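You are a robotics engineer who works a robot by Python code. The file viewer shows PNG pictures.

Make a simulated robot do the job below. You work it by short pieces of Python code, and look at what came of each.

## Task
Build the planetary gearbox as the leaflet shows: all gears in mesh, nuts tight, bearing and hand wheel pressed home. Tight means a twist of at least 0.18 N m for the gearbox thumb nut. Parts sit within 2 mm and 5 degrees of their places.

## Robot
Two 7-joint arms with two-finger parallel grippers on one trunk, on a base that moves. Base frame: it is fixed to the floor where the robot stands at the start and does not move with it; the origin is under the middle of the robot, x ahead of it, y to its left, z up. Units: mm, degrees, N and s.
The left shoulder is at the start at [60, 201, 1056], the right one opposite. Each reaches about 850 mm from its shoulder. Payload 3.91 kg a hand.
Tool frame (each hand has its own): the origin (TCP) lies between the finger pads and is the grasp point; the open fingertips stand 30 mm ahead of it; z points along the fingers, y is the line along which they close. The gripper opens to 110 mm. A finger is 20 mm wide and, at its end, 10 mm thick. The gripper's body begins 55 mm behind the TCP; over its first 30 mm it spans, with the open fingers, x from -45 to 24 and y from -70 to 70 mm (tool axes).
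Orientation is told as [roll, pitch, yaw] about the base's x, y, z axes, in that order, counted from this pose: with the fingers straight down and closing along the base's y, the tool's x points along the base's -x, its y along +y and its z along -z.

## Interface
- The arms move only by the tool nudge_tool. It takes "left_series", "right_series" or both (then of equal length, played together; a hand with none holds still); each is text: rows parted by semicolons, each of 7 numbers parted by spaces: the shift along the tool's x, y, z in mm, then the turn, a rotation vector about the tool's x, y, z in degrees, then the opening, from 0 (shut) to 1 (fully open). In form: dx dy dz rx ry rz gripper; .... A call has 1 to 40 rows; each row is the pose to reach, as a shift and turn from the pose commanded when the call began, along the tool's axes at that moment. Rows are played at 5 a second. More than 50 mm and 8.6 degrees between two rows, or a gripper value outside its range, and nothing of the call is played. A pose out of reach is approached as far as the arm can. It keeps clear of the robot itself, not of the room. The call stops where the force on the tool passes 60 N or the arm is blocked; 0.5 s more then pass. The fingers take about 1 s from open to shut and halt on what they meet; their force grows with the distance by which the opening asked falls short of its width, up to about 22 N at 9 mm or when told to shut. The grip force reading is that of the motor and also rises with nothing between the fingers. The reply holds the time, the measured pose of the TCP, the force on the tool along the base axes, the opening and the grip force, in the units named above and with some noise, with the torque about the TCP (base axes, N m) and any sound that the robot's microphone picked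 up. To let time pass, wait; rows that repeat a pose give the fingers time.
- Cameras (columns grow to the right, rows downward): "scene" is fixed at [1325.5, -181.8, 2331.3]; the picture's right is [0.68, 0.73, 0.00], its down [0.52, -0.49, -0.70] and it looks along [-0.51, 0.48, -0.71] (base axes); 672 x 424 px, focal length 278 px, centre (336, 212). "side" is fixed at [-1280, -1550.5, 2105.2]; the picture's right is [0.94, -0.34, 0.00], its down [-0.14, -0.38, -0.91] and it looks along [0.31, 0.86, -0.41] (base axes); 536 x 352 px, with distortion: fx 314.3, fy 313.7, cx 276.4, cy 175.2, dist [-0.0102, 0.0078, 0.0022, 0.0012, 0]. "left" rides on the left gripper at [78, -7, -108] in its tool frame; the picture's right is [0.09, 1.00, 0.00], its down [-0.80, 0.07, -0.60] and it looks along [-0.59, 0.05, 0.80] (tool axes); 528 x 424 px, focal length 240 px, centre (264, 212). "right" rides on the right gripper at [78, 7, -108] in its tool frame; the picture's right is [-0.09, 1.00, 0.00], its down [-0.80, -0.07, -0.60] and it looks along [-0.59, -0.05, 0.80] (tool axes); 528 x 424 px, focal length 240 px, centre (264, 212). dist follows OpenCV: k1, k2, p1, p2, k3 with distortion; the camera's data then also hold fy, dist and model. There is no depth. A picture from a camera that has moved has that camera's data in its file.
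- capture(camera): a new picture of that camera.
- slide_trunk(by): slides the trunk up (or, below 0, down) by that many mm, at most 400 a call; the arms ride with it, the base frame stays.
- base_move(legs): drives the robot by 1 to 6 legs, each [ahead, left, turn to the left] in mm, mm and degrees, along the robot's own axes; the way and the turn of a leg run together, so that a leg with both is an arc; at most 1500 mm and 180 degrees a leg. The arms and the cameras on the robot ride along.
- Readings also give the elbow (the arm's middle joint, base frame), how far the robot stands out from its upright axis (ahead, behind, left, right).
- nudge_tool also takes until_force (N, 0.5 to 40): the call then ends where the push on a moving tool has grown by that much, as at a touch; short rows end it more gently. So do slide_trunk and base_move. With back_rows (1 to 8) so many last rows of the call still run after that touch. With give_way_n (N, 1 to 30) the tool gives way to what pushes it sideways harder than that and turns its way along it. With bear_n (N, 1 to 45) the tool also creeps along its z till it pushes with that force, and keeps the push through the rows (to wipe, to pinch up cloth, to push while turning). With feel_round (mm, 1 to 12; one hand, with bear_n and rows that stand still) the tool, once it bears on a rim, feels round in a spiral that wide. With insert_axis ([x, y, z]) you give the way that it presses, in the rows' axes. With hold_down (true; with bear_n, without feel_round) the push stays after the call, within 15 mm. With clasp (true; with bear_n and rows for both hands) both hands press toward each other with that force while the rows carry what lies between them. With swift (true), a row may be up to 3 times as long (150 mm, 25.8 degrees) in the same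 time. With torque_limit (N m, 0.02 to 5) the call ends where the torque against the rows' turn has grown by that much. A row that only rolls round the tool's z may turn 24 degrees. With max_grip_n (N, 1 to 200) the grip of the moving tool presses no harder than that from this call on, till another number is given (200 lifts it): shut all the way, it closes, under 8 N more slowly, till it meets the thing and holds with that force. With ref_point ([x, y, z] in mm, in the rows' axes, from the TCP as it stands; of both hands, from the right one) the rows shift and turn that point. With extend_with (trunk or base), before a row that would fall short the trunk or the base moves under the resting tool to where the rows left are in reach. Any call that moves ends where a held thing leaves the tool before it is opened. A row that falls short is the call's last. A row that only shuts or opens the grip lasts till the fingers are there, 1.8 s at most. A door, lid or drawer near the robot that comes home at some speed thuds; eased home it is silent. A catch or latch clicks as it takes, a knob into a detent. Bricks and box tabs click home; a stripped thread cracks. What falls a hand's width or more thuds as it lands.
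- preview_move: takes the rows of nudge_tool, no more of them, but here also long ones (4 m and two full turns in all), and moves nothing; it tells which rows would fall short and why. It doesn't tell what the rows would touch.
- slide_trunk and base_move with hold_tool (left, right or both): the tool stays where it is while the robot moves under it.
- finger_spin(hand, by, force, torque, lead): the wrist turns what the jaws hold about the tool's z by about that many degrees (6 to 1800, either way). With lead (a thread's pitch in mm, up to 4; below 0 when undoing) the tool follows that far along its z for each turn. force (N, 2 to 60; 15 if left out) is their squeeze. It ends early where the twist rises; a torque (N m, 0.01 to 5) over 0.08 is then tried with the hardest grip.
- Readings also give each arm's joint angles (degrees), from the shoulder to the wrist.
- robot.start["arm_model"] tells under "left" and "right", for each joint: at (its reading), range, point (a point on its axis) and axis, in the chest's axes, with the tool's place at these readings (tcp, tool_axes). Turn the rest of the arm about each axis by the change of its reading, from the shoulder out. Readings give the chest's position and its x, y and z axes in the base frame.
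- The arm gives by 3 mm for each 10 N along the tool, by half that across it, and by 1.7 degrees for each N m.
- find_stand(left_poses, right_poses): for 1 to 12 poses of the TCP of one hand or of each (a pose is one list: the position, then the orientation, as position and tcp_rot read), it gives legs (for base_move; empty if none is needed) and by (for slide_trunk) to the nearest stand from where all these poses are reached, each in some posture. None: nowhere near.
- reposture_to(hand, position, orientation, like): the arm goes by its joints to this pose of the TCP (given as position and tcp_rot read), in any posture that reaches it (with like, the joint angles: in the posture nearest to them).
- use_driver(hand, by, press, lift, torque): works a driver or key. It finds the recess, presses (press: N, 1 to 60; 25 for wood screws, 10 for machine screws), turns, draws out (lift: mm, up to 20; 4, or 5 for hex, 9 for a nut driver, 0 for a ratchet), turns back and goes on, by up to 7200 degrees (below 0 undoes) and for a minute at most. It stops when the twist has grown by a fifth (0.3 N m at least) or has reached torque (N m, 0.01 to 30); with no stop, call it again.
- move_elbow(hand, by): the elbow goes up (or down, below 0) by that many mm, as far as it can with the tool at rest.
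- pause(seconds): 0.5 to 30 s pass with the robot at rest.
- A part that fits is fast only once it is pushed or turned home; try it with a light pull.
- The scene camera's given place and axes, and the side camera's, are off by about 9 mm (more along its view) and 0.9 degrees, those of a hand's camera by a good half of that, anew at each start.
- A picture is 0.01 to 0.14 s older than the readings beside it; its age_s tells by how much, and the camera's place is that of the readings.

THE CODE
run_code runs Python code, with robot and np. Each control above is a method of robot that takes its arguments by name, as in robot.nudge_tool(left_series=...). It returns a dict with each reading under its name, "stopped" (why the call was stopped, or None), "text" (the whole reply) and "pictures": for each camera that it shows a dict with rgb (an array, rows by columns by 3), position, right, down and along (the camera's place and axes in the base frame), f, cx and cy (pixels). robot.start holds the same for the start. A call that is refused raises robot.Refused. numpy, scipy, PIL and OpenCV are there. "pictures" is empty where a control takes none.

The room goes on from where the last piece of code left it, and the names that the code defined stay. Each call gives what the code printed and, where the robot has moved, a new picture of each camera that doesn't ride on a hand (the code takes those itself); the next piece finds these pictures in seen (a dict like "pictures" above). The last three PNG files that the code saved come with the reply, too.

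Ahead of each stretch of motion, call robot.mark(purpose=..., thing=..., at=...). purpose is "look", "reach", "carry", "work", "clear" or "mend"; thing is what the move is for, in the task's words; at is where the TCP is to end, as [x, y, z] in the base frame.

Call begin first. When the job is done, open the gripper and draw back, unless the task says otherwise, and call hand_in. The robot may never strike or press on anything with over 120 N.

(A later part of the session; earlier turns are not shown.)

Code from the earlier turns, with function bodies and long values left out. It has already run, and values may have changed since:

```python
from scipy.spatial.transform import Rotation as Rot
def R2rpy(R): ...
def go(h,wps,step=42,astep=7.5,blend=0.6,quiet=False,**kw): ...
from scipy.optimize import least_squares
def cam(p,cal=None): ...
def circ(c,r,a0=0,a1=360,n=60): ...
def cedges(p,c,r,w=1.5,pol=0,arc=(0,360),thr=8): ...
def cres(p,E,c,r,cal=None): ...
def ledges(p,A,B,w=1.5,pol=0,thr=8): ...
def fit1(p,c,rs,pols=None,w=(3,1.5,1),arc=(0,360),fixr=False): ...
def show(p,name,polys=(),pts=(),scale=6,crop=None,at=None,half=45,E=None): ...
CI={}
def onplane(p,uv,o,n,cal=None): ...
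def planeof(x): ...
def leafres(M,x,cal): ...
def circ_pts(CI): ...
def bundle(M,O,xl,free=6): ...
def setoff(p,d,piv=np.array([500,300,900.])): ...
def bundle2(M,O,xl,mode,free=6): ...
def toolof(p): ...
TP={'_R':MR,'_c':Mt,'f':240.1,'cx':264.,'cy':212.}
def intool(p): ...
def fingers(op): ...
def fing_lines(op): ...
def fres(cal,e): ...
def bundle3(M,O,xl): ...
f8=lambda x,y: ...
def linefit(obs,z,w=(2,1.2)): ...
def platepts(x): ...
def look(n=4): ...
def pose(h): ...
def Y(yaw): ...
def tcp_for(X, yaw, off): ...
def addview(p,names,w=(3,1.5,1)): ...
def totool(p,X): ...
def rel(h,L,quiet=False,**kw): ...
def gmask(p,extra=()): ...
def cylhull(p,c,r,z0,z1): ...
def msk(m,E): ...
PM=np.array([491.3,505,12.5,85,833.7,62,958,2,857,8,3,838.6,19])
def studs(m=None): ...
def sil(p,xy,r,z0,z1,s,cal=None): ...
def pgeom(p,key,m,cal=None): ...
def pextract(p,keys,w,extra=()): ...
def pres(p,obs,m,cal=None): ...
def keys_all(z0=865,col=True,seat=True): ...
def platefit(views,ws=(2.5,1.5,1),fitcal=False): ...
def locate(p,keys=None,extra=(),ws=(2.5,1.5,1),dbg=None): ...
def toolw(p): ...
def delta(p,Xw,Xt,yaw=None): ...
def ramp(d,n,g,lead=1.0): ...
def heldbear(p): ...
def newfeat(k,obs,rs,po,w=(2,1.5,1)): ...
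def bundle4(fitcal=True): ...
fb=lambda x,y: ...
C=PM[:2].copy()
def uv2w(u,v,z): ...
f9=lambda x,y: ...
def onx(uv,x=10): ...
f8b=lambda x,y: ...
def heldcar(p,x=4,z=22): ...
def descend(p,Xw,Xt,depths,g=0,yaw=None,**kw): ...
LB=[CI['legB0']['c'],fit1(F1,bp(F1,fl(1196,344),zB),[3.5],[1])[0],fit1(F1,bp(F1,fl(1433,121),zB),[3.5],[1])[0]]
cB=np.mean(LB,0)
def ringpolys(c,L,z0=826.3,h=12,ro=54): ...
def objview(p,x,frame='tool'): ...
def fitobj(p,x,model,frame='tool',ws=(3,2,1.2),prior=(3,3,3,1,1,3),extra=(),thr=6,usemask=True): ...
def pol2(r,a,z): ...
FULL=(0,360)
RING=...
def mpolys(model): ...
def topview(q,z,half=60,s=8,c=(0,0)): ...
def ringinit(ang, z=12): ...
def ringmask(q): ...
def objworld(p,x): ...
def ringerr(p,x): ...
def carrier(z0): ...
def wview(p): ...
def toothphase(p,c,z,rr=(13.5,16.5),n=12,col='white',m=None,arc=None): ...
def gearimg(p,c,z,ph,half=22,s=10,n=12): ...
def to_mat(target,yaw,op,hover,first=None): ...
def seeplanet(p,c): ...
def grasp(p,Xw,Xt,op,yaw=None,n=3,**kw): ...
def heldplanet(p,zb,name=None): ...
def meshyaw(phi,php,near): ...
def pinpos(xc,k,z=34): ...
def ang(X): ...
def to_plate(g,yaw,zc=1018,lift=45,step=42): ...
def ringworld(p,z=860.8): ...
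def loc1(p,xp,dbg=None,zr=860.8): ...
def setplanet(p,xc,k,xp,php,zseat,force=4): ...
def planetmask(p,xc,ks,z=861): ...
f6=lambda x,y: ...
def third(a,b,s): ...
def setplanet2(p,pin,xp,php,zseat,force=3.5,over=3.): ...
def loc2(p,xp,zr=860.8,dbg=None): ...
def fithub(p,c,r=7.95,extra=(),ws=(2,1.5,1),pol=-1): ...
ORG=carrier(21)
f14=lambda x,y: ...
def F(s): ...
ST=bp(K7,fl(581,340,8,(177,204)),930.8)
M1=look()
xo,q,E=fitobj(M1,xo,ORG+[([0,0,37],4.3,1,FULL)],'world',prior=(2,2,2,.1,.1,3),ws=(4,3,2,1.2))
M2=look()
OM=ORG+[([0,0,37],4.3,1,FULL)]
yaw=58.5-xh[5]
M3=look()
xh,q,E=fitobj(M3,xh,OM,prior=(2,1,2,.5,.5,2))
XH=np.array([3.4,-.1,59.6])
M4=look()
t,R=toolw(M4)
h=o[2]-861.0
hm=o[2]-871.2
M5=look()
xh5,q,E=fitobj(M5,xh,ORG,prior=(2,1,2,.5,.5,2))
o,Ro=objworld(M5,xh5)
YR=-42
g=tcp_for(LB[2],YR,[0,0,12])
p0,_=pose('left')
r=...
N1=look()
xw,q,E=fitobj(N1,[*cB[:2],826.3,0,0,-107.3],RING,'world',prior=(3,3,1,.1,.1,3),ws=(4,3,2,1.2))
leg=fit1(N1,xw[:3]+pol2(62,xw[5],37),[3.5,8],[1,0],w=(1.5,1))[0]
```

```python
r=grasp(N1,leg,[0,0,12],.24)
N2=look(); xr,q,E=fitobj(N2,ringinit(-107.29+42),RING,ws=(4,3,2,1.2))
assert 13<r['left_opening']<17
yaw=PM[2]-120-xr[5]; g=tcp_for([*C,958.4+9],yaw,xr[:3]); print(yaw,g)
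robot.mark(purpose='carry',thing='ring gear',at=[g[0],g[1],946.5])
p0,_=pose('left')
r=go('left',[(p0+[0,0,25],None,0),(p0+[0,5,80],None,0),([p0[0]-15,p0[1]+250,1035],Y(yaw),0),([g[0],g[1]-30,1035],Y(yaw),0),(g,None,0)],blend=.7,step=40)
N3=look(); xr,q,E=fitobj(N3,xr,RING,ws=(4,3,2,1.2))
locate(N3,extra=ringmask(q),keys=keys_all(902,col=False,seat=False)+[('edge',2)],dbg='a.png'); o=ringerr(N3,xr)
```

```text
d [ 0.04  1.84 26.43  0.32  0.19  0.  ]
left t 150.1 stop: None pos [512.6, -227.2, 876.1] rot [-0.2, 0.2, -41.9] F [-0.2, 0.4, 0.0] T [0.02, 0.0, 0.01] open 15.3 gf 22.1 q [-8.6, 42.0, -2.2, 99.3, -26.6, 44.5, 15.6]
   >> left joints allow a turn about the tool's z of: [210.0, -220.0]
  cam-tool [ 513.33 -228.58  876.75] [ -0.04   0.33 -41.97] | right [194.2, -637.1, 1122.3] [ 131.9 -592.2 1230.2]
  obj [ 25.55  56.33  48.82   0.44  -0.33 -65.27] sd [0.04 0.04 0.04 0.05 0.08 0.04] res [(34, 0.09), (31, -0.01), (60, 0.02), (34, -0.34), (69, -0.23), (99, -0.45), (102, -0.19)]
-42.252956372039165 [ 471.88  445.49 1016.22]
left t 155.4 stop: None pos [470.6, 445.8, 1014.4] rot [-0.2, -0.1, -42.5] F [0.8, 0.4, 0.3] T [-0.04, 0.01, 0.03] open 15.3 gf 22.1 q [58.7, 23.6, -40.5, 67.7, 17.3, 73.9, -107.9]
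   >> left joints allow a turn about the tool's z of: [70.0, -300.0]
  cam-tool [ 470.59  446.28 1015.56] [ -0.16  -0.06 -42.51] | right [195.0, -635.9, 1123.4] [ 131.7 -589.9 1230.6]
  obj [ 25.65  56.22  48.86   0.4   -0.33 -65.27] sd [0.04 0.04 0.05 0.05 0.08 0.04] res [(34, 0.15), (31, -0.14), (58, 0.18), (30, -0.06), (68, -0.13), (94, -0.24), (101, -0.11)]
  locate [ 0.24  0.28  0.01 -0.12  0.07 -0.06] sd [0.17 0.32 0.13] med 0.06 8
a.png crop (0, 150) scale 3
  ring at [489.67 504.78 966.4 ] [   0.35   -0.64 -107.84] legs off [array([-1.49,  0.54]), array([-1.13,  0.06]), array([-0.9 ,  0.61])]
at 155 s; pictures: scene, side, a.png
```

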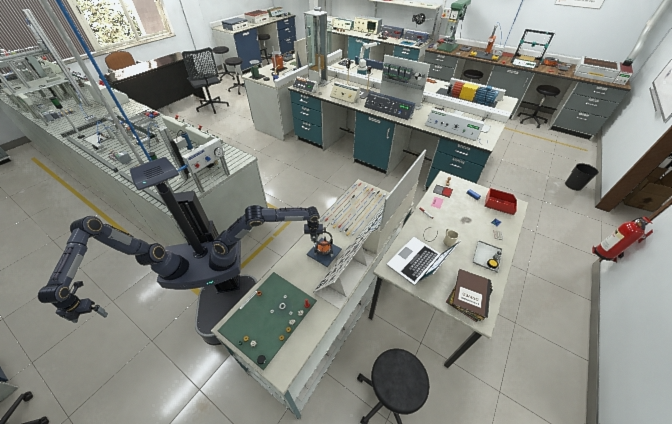

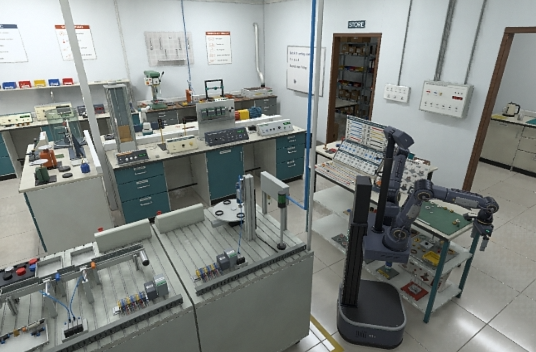

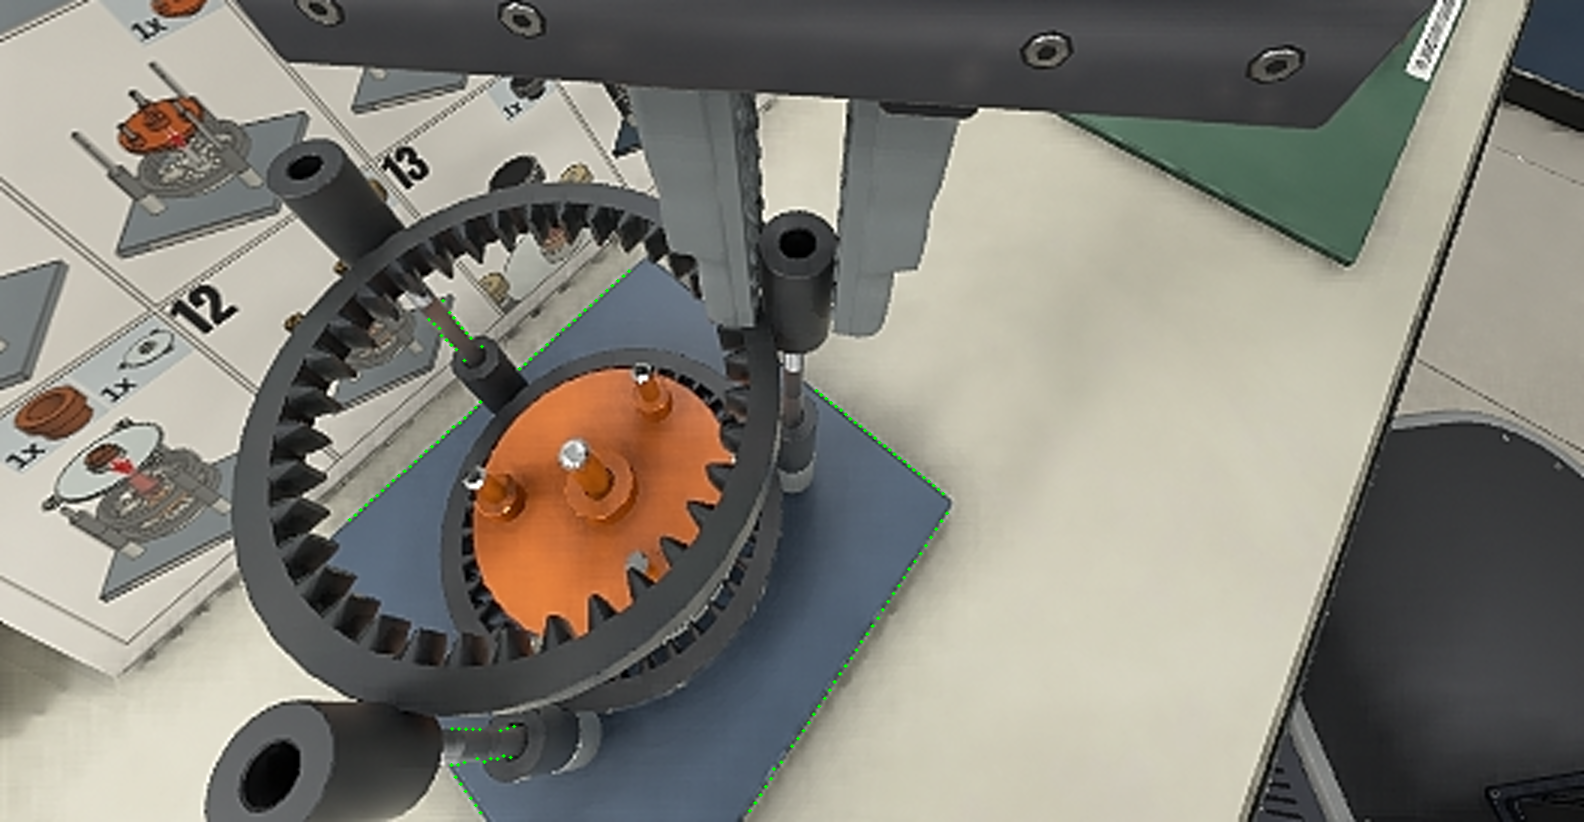

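```python
h=o[2]-897.8
r=descend(N3,C,xr[:3],[1.5,3.5,5.5,7,8.5,10,12,15]+list(np.arange(20,h-4,5))+[h-3,h-1,h+1,h+3,h+5],yaw=PM[2]-120-xr[5],until_force=6)
N4=look(); xr2,q,E=fitobj(N4,xr,RING)
locate(N4,extra=ringmask(q),keys=keys_all(938,col=False,seat=False)+[('edge',2)],dbg='b.png'); ringerr(N4,xr2);
xo,q2,E=fitobj(N4,[*C,861.2,0,0,58.5],ORG,'world',prior=(1,1,1,.3,.3,3),extra=ringmask(q)+[cylhull(N4,C,4.5,898,932)])
show(q2,'a.png',mpolys(ORG)+[circ(pol2(30,a,56),2) for a in (0,120,240)],crop=(100,220,260,380),scale=7,E=E);
```

```text
first [-1.49  0.52  1.67 -0.15  0.04 -0.32  0.  ] last [-1.38  0.9  73.76 -0.15  0.04 -0.32  0.  ]
left t 160.4 stop: stopped in row 22 (left hand): the force on the tool changed by as much as was asked; the commanded pose now lies on the row's line, as far along as the tool got pos [472.4, 445.3, 947.1] rot [0.2, 0.1, -42.0] F [-0.6, -0.2, 0.4] T [0.04, 0.04, 0.02] open 15.3 gf 21.8 q [60.6, 28.6, -38.2, 72.8, 19.9, 64.3, -109.1]
   >> left joints allow a turn about the tool's z of: [70.0, -300.0]
   >> stopped in row 22 (left hand): the force on the tool changed by as much as was asked; the commanded pose now lies on the row's line, as far along as the tool got
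  cam-tool [472.35 445.64 946.28] [  0.09   0.1  -41.95] | right [195.0, -636.0, 1123.4] [ 131.7 -589.9 1230.6]
  obj [ 25.57  56.41  49.08   0.29  -0.09 -65.15] sd [0.04 0.04 0.05 0.06 0.08 0.04] res [(24, 0.5), (28, 0.29), (44, 0.42), (29, -0.09), (64, -0.14), (83, -0.24), (102, -0.14)]
  locate [ 0.4   0.12  0.62 -0.08  0.05  0.06] sd [0.05 0.06 0.06] med 0.09 6
b.png crop (0, 150) scale 3
  ring at [491.29 504.79 897.87] [   0.22   -0.05 -107.04] legs off [array([0.95, 0.29]), array([0.31, 0.92]), array([0.09, 0.04])]
  obj [490.94 504.24 861.89   0.11   0.11  58.87] sd [0.14 0.07 0.17 0.12 0.12 0.07] res [(80, -0.08), (73, -0.11), (53, -0.11), (58, -0.12), (42, -0.0)]
a.png crop (100, 220) scale 7
at 160 s; pictures: scene, side, b.png, a.png
```

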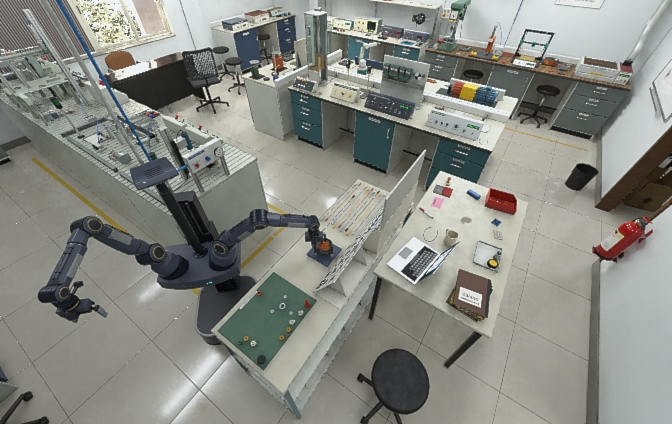

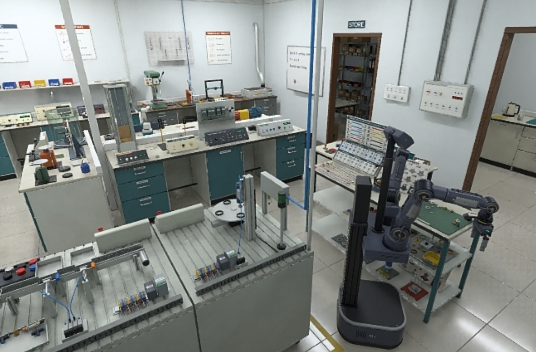

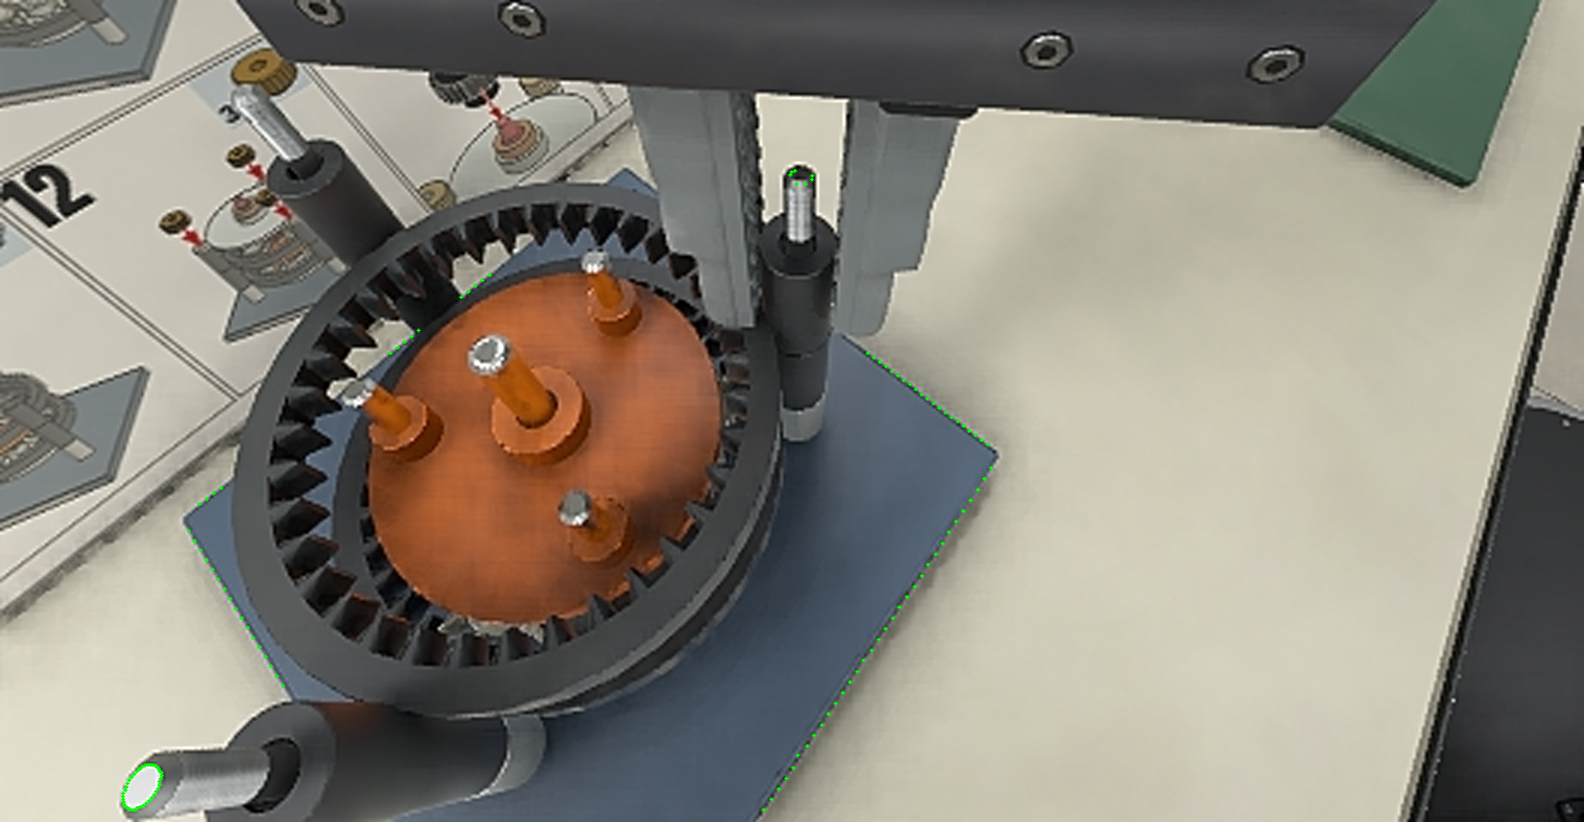

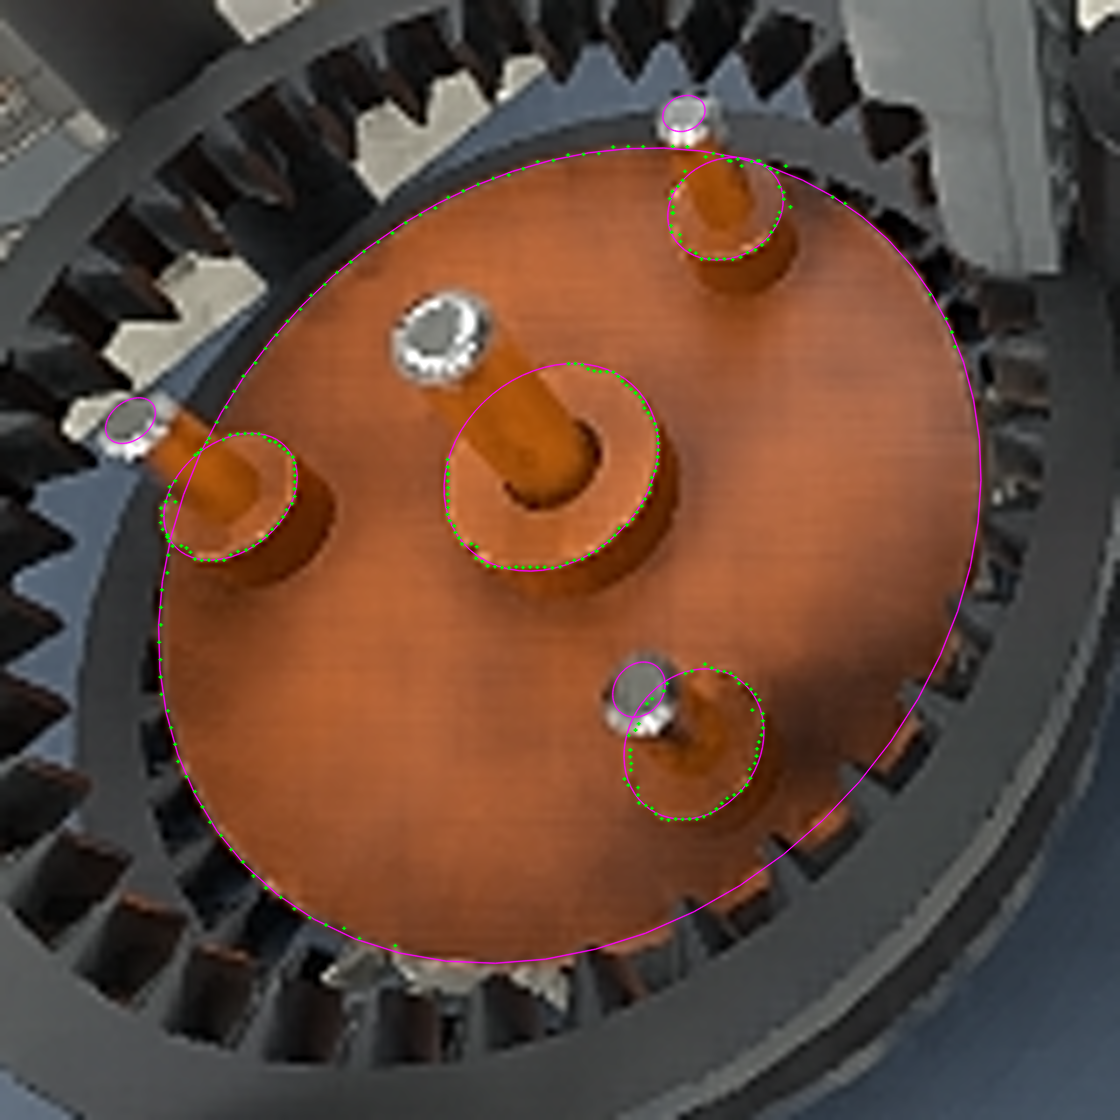

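```python
TR=12.9
robot.mark(purpose='clear',thing='ring gear',at=[472,445,1005])
r=rel('left',[(0,0,0,0,.24)],quiet=True)
c=CI['pl4']['c'].copy(); c[2]=846.3; g=c+[0,0,24]
robot.mark(purpose='reach',thing='planet gear',at=g.tolist())
p0,_=pose('left')
r=go('left',[([p0[0],p0[1],1008],None,.24),([530,320,1010],Y(-28),.25),(g+[-12,8,110],Y(4),.25),(g+[0,0,70],None,.25),(g+[0,0,18],None,.25)],blend=.6)
O1=look(); c,ph=seeplanet(O1,c); print(totool(O1,c)); show(O1,'a.png',[circ(c,8)],scale=3);
```

```text
left t 164.5 stop: None pos [716.0, 130.1, 887.1] rot [-0.3, 0.0, 3.7] F [0.8, -0.7, 0.1] T [0.02, -0.03, 0.0] open 27.0 gf 0.0 q [19.7, 47.2, -38.2, 63.9, 15.1, 61.4, -15.7]
   >> left joints allow a turn about the tool's z of: [180.0, -210.0]
  cam-tool [716.65 128.35 887.52] [-0.31  0.03  3.65] | right [194.8, -636.3, 1123.3] [ 131.4 -590.3 1230.5]
 planet (array([718.04, 129.05, 846.3 ]), array([3.19, 7.85]), 0.22304621584356982) phase (17.7, 0.31)
[-1.46  0.83 41.21]
a.png crop (0, 150) scale 3
at 165 s; pictures: scene, side, a.png
```

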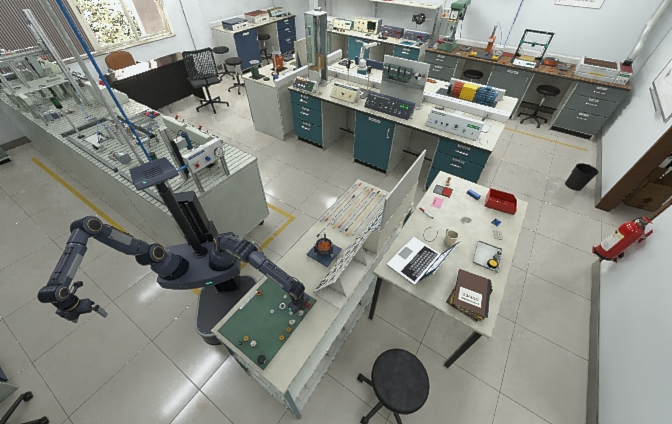

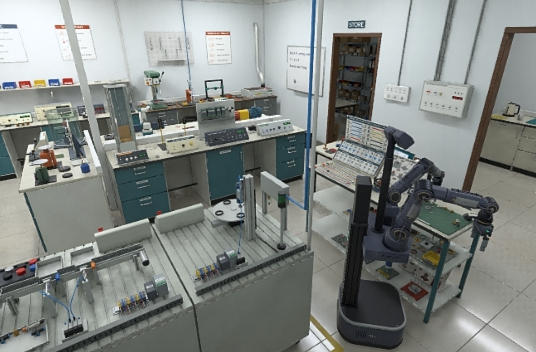

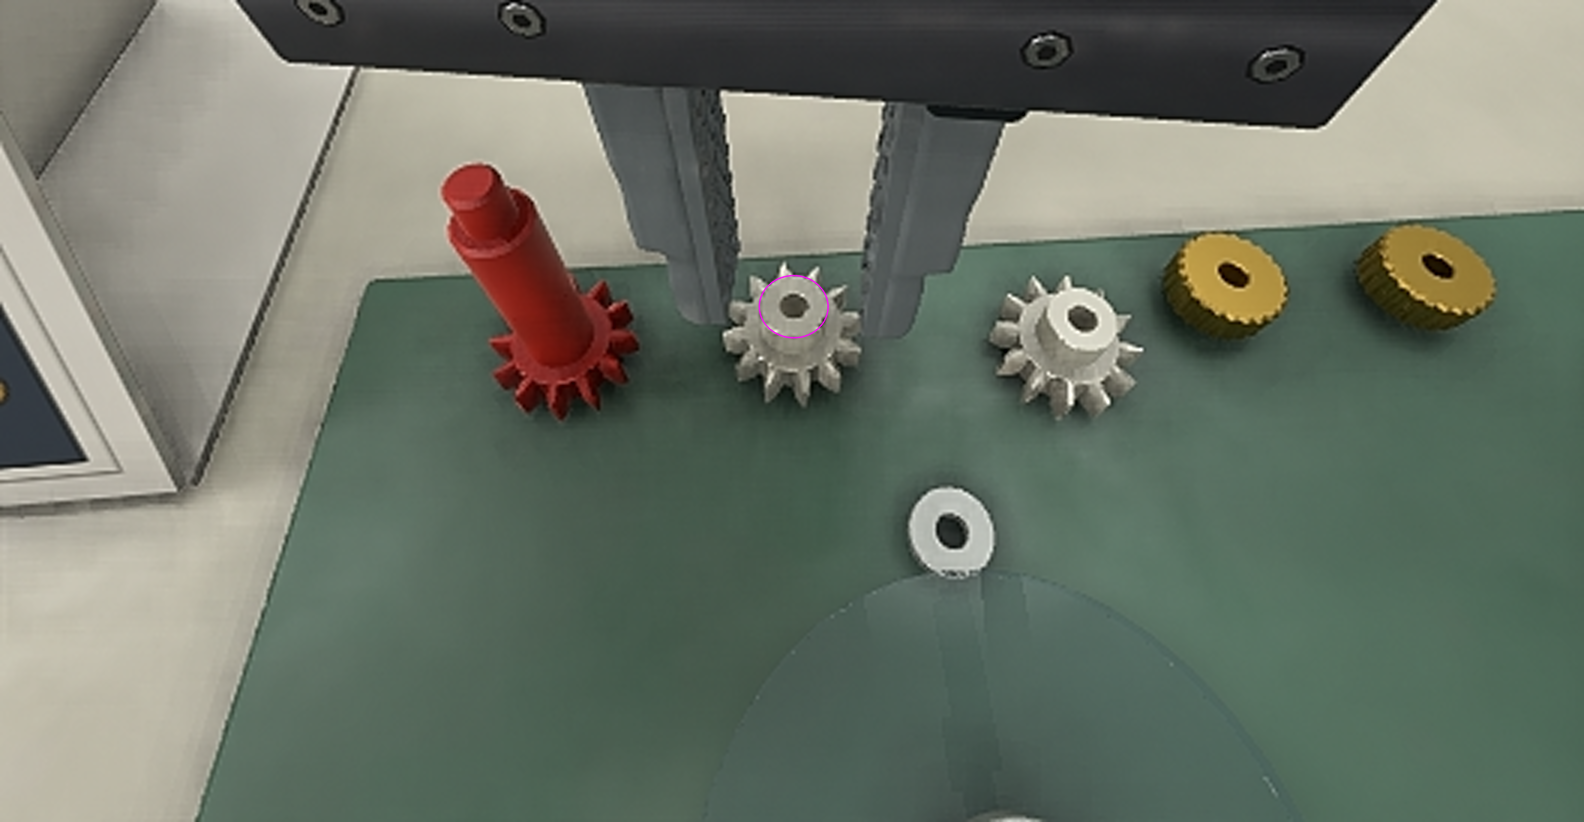

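```python
r=grasp(O1,c,[0,0,23],.24)
O2=look(); zb=(43+ (toolw(O2)[0][2]+r['left_position'][2])/2-826.3)/2; print(zb)
xp,ph2=heldplanet(O2,zb); php=17.6-R2rpy(toolw(O2)[1])[2]; print(php)
assert 13<r['left_opening']<16.5
pin=pinpos(xo,0,56); yaw=meshyaw(ang(pin),php,12); g=tcp_for(pin+[0,0,11],yaw,xp[:3]); print(pin,ang(pin),yaw,g)
robot.mark(purpose='carry',thing='planet gear',at=[g[0],g[1],942])
r=to_plate(g,yaw,lift=105)
def loc3(p,xp,dbg=None): return locate(p,extra=[cylhull(TP,xp[:2],18,xp[2]-20,xp[2])],keys=keys_all(938,col=False,seat=False)+[('edge',2)],dbg=dbg)
def seeorange(p,xo,xp,ks,name=None):
    ex=ringmask(ringworld(p,897.8))+[cylhull(TP,xp[:2],18,xp[2]-20,xp[2]),cylhull(p,C,4.5,898,932)]+planetmask(p,xo,ks,898.6)
    x,q,E=fitobj(p,xo,ORG+[(pol2(30,120*k,56.7),7.95,-1,FULL) for k in []],'world',prior=(1,1,.3,.3,.3,3),extra=ex)
    if name: show(q,name,mpolys(ORG)+[circ(pol2(30,a,56),2) for a in (0,120,240)],at=[0,0,40],half=(90,75),scale=6,E=E)
    return x
O3=look(); loc3(O3,xp); xp,_=heldplanet(O3,zb); xo=seeorange(O3,xo,xp,[],'a.png')
t,R=toolw(O3); print(t+R@xp[:3],pinpos(xo,0,56))
```

```text
d [-1.44  0.71 18.21 -0.31 -0.03  0.  ]
left t 166.2 stop: None pos [718.9, 132.1, 869.3] rot [0.3, 0.0, 3.7] F [-0.1, 0.5, -0.6] T [0.04, 0.02, 0.03] open 15.1 gf 22.1 q [20.5, 49.3, -37.9, 63.2, 15.2, 59.9, -15.5]
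   >> left joints allow a turn about the tool's z of: [180.0, -210.0]
  cam-tool [719.42 131.23 870.97] [0.41 0.06 3.61] | right [194.9, -636.4, 1123.3] [ 131.5 -590.3 1230.4]
43.417964465927184
  held [ 1.62 -0.3  43.42] [3.22 7.84] phase in hand (11.2, 0.41)
13.99239634655834
[506.59 529.96 917.83] 58.38509934756122 12.93740495831922 [508.1  530.61 972.25]
left t 169.8 stop: None pos [507.3, 530.9, 970.4] rot [-0.3, 0.0, 12.9] F [-0.1, 0.4, 0.2] T [0.0, -0.01, -0.01] open 15.1 gf 22.3 q [74.7, 44.2, -37.7, 36.6, 28.7, 84.5, -53.1]
   >> left joints allow a turn about the tool's z of: [120.0, -230.0]
  cam-tool [507.96 531.17 970.39] [-0.3  -0.02 12.94] | right [195.2, -635.6, 1123.5] [ 131.9 -589.6 1230.7]
  locate [ 0.43 -1.43  0.56  0.47  0.28 -0.07] sd [0.1  0.08 0.07] med 0.1 6
  held [ 1.52 -0.13 43.42] [3.23 7.66] phase in hand (11.8, 0.28)
  obj [491.68 503.61 861.39   0.3    0.21  58.79] sd [0.14 0.12 0.23 0.19 0.2  0.09] res [(96, -0.03), (61, -0.27), (55, -0.25), (44, -0.04)]
a.png crop (204, 225) scale 6
[506.28 530.23 927.38] [507.59 529.29 917.27]
at 170 s; pictures: scene, side, a.png
```

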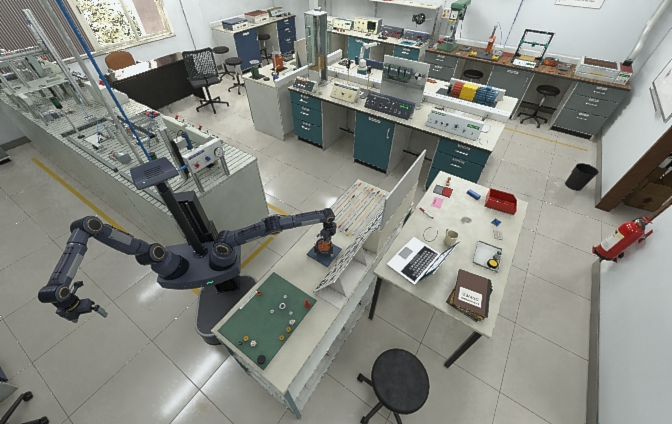

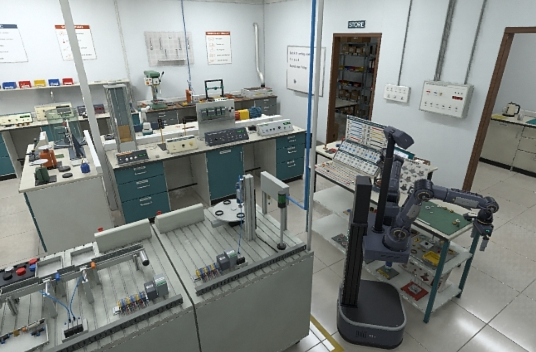

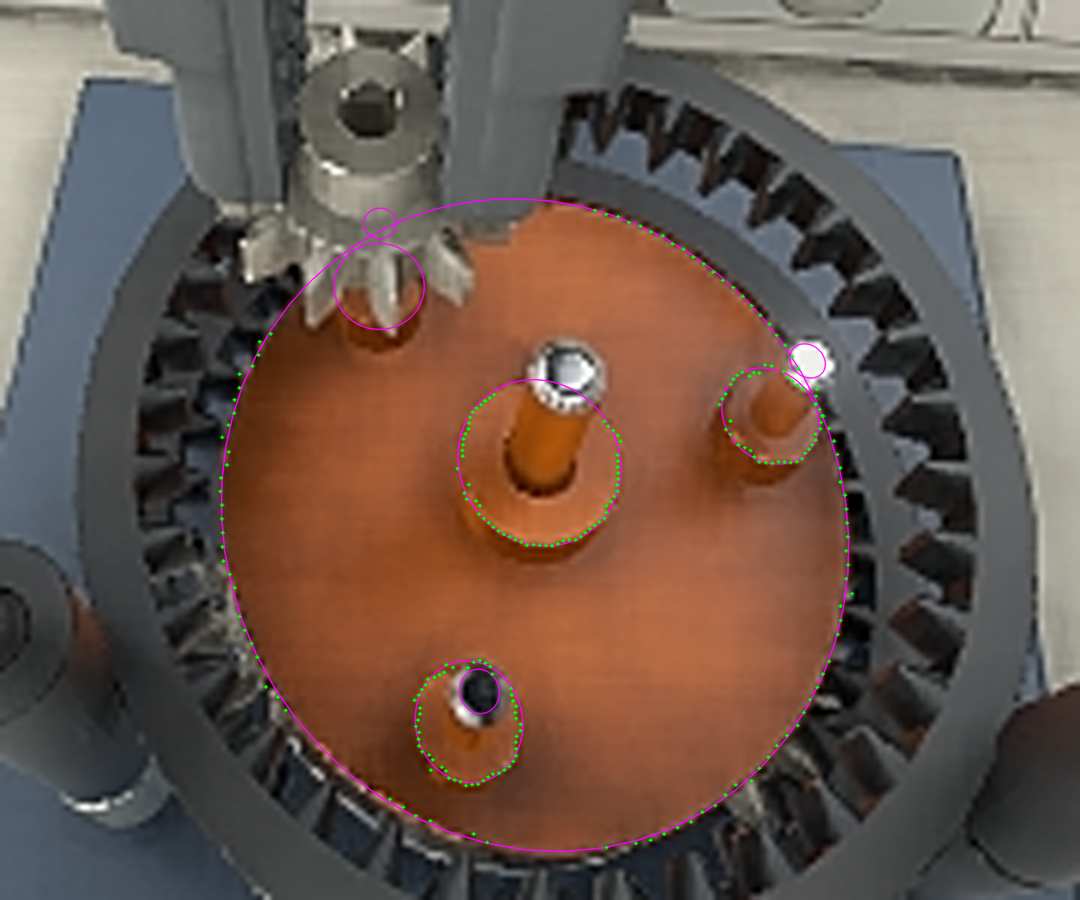

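```python
ZTOP=[910]
def pextract(p,keys,w,extra=()):
    m=gmask(p,extra); out=[]
    R,c,f=cam(p); okf=lambda X:(np.array(X)-c)@R[:,2]>25
    body=[cylhull(p,C,56,851,ZTOP[0])]+[cylhull(p,s,9,833,935) for s in studs() if okf([*s,935])]
    ms=gmask(p,list(extra)+body+[cylhull(p,s,3.3,857,958) for s in studs() if okf([*s,958])])
    for k in keys:
        g=pgeom(p,k,PM)
        if g[0]=='l':
            if min((g[1]-c)@R[:,2],(g[2]-c)@R[:,2])<25: continue
            E=ledges(p,g[1],g[2],w)
        else:
            if not okf(g[1]): continue
            E=cedges(p,g[1],g[2],w if k[0]!='tip' else min(w,1.2),pol=-1)
        E=msk(ms if k[0] in('edge','col','seat') else m,E)
        if len(E)>=6: out.append((k,E))
    return out
loc3(O3,xp,'a.png'); xo=seeorange(O3,xo,xp,[])
def setplanet3(p,xo,k,xp,php,force=5.5):
    pin=pinpos(xo,k,56); t,R=toolw(p); yaw=meshyaw(xo[5]+120*k,php,R2rpy(R)[2]); b=t+R@xp[:3]; h=b[2]-898.5; hp=b[2]-pin[2]
    print('  pin',pin,'planet',b,'yaw',R2rpy(R)[2],'->',yaw)
    if np.linalg.norm((b-pin)[:2])>2.2:
        descend(p,pin,xp[:3],[hp*.3,hp*.5,hp-3],yaw=yaw); return None
    return descend(p,pin,xp[:3],[min(2,hp/3),hp*.6,hp-1]+list(np.linspace(hp+1,h+3.5,10)),yaw=yaw,until_force=force)
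r=setplanet3(O3,xo,0,xp,php)
O4=look(); loc3(O4,xp); xp2,_=heldplanet(O4,zb); t,R=toolw(O4); print('planet bottom',t+R@xp2[:3])
show(O4,'b.png',crop=(200,180,390,340),scale=7);
```

```text
locate [ 0.43 -1.64  0.52  0.5   0.32 -0.  ] sd [0.1  0.09 0.07] med 0.09 5
a.png crop (0, 150) scale 3
  obj [491.56 503.49 861.23   0.33   0.3   58.83] sd [0.12 0.11 0.19 0.16 0.19 0.09] res [(92, -0.02), (61, -0.26), (54, -0.22), (45, 0.01)]
  pin [507.51 529.24 917.07] planet [506.16 530.16 927.3 ] yaw 12.939018192312249 -> 12.048395222441044
  first [-1.05 -1.13  1.99  0.13 -0.09  0.89  0.  ] last [-1.15 -1.27 32.29  0.13 -0.09  0.89  0.  ]
left t 173.1 stop: stopped in row 13 (left hand): the force on the tool changed by as much as was asked; the commanded pose now lies on the row's line, as far along as the tool got pos [507.2, 530.6, 943.4] rot [-0.1, 0.0, 12.3] F [0.5, 0.2, 0.5] T [-0.01, 0.01, -0.02] open 15.1 gf 21.7 q [73.8, 45.1, -37.2, 40.3, 28.4, 80.1, -54.2]
   >> left joints allow a turn about the tool's z of: [120.0, -230.0]
   >> stopped in row 13 (left hand): the force on the tool changed by as much as was asked; the commanded pose now lies on the row's line, as far along as the tool got
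  cam-tool [507.92 529.93 942.97] [-0.03 -0.06 12.43] | right [195.1, -635.7, 1123.5] [ 131.8 -589.6 1230.7]
  locate [-0.47  1.21  0.37 -0.4  -0.06 -0.16] sd [0.15 0.07 0.05] med 0.1 6
  held [ 1.53 -0.26 43.42] [3.25 7.63] phase in hand (11.1, 0.46)
planet bottom [506.28 529.29 899.84]
b.png crop (200, 180) scale 7
at 173 s; pictures: scene, side, a.png, b.png
```

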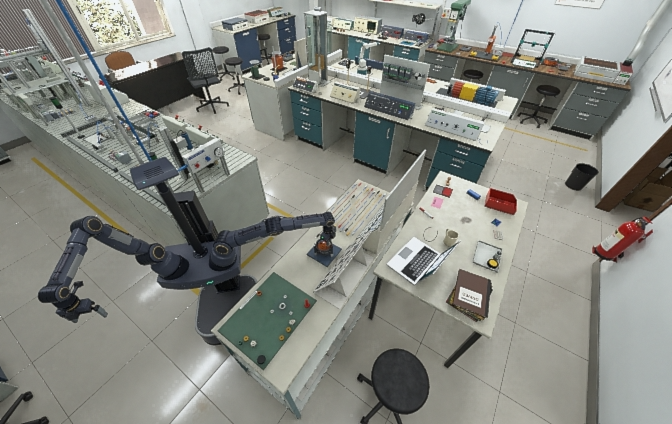

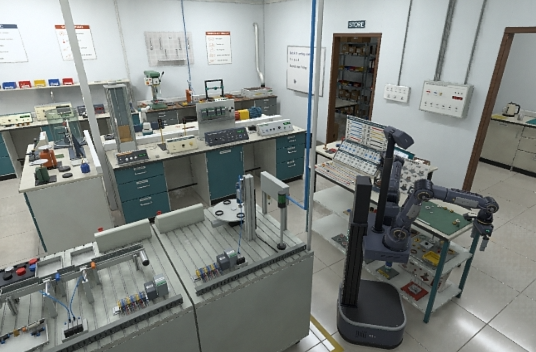

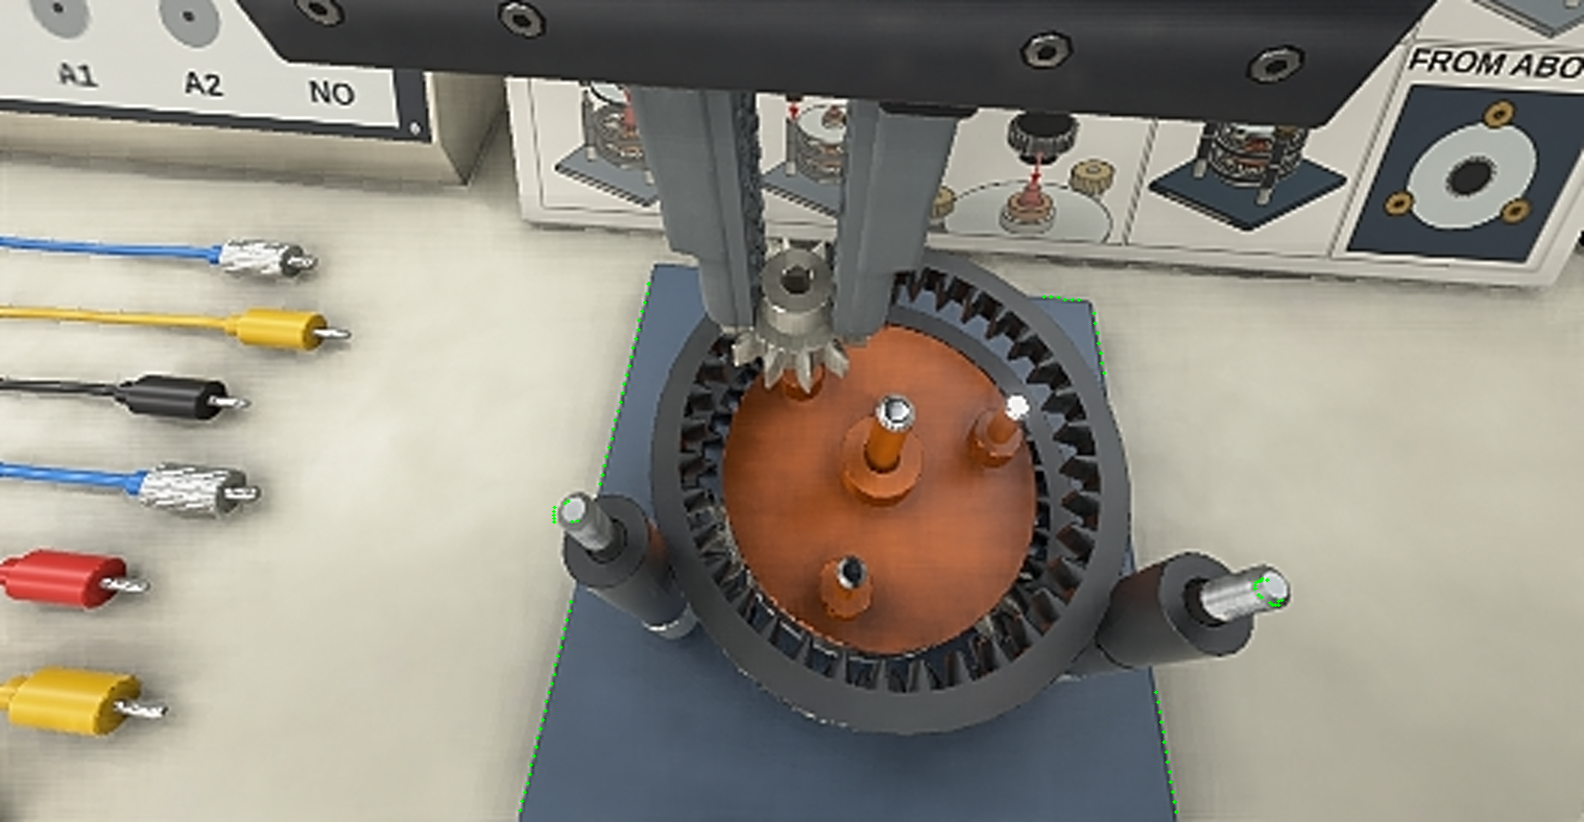

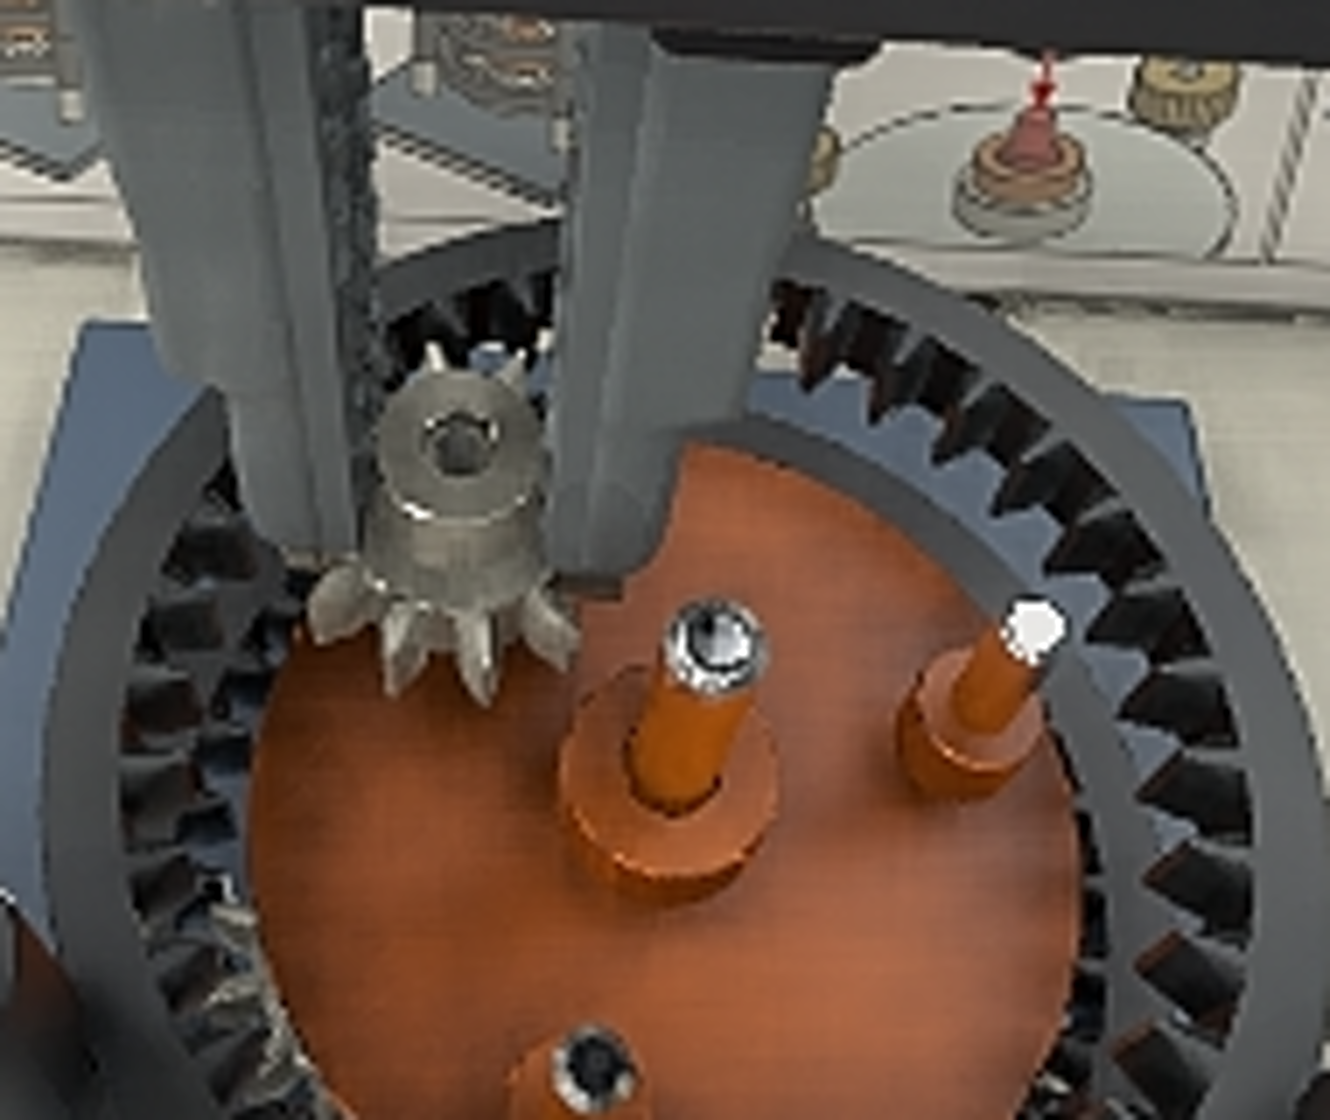

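```python
def rob(r,s=.3): return np.sign(r)*s*np.sqrt(np.log1p((r/s)**2))
def locate(p,keys=None,extra=(),ws=(2.5,1.5,1),dbg=None):
    keys=keys or keys_all(); d=np.zeros(6)
    for w in ws:
        ob=pextract(p,keys,w,extra)
        def F(x): setoff(p,x,p['_c0']); return np.concatenate([x/np.array([.9,.9,.9,.08,.08,.08])*.2,rob(pres(p,ob,PM),.5 if w>2 else .3)])
        s=least_squares(F,d); d=s.x; F(d)
    sd=np.sqrt(np.diag(np.linalg.inv(s.jac.T@s.jac)))*.2
    print('  locate',d,'sd',sd[:3],'med',np.median(abs(s.fun)).round(2),len(ob))
    if dbg: show(p,dbg,E=np.vstack([E for k,E in ob]),scale=3)
    return d
def fitobj(p,x,model,frame='tool',ws=(3,2,1.2),prior=(3,3,3,1,1,3),extra=(),thr=6,usemask=True):
    x0=np.array(x,float); x=x0.copy(); m=gmask(p,extra)
    for w in ws:
        q=objview(p,x,frame); ob=[]
        for c,r,pol,arc in model:
            E=cedges(q,np.array(c,float),r,min(w,max(1.,r*.6)),pol,arc,thr); E=msk(m,E) if usemask else E
            if len(E)>=5: ob.append((np.array(c,float),r,E))
        def F(x):
            q=objview(p,x,frame); return np.concatenate([rob(cres(q,E,c,r),.3+.3*(w>2))*min(1,np.sqrt(20/len(E))) for c,r,E in ob]+[(x-x0)/np.array(prior)*.25])
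        s=least_squares(F,x); x=s.x
    q=objview(p,x,frame); print('  obj',x,'sd',np.sqrt(np.diag(np.linalg.inv(s.jac.T@s.jac)))*.2,'res',[(len(E),round(float(np.median(cres(q,E,c,r))),2)) for c,r,E in ob])
    return x,q,np.vstack([E for c,r,E in ob])
loc3(O4,xp); xo=seeorange(O4,[*C,861.7,0,0,58.8],xp,[])
robot.mark(purpose='clear',thing='planet gear',at=[507,530,1005])
r=rel('left',[(0,0,0,0,.2)],quiet=True)
c=CI['pl5']['c'].copy(); c[2]=846.3; g=c+[0,0,24]
robot.mark(purpose='reach',thing='planet gear',at=g.tolist())
p0,_=pose('left')
r=go('left',[([p0[0],p0[1],1008],None,.2),([545,350,1010],None,.25),(g+[-12,10,105],Y(13),.25),(g+[0,0,60],None,.25),(g+[0,0,18],None,.25)],blend=.6)
P1_=look(); c,ph=seeplanet(P1_,c); print(totool(P1_,c)); show(P1_,'a.png',[circ(c,8)],scale=3);
```

```text
locate [-0.7  -0.63  0.23 -0.02 -0.01 -0.08] sd [0.11 0.07 0.05] med 0.09 7
  obj [490.65 503.52 861.63   0.02  -0.    58.48] sd [0.11 0.09 0.13 0.13 0.16 0.09] res [(68, -0.05), (73, -0.02), (60, -0.37), (46, -0.23)]
left t 177.8 stop: None pos [724.6, 59.9, 888.2] rot [-0.1, -0.1, 12.9] F [1.0, -0.7, -0.3] T [0.0, 0.0, 0.01] open 27.6 gf 0.0 q [14.0, 48.4, -34.7, 64.4, 10.6, 60.7, 3.2]
   >> left joints allow a turn about the tool's z of: [200.0, -190.0]
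  cam-tool [724.52  59.95 886.74] [-0.07  0.11 12.71] | right [193.5, -636.7, 1123.2] [ 131.8 -590.1 1231. ]
 planet (array([725.32,  64.48, 846.3 ]), array([3.39, 7.93]), 0.19735588901239887) phase (26.6, 0.37)
[-1.86  4.29 40.44]
a.png crop (0, 150) scale 3
at 178 s; pictures: scene, side, a.png
```

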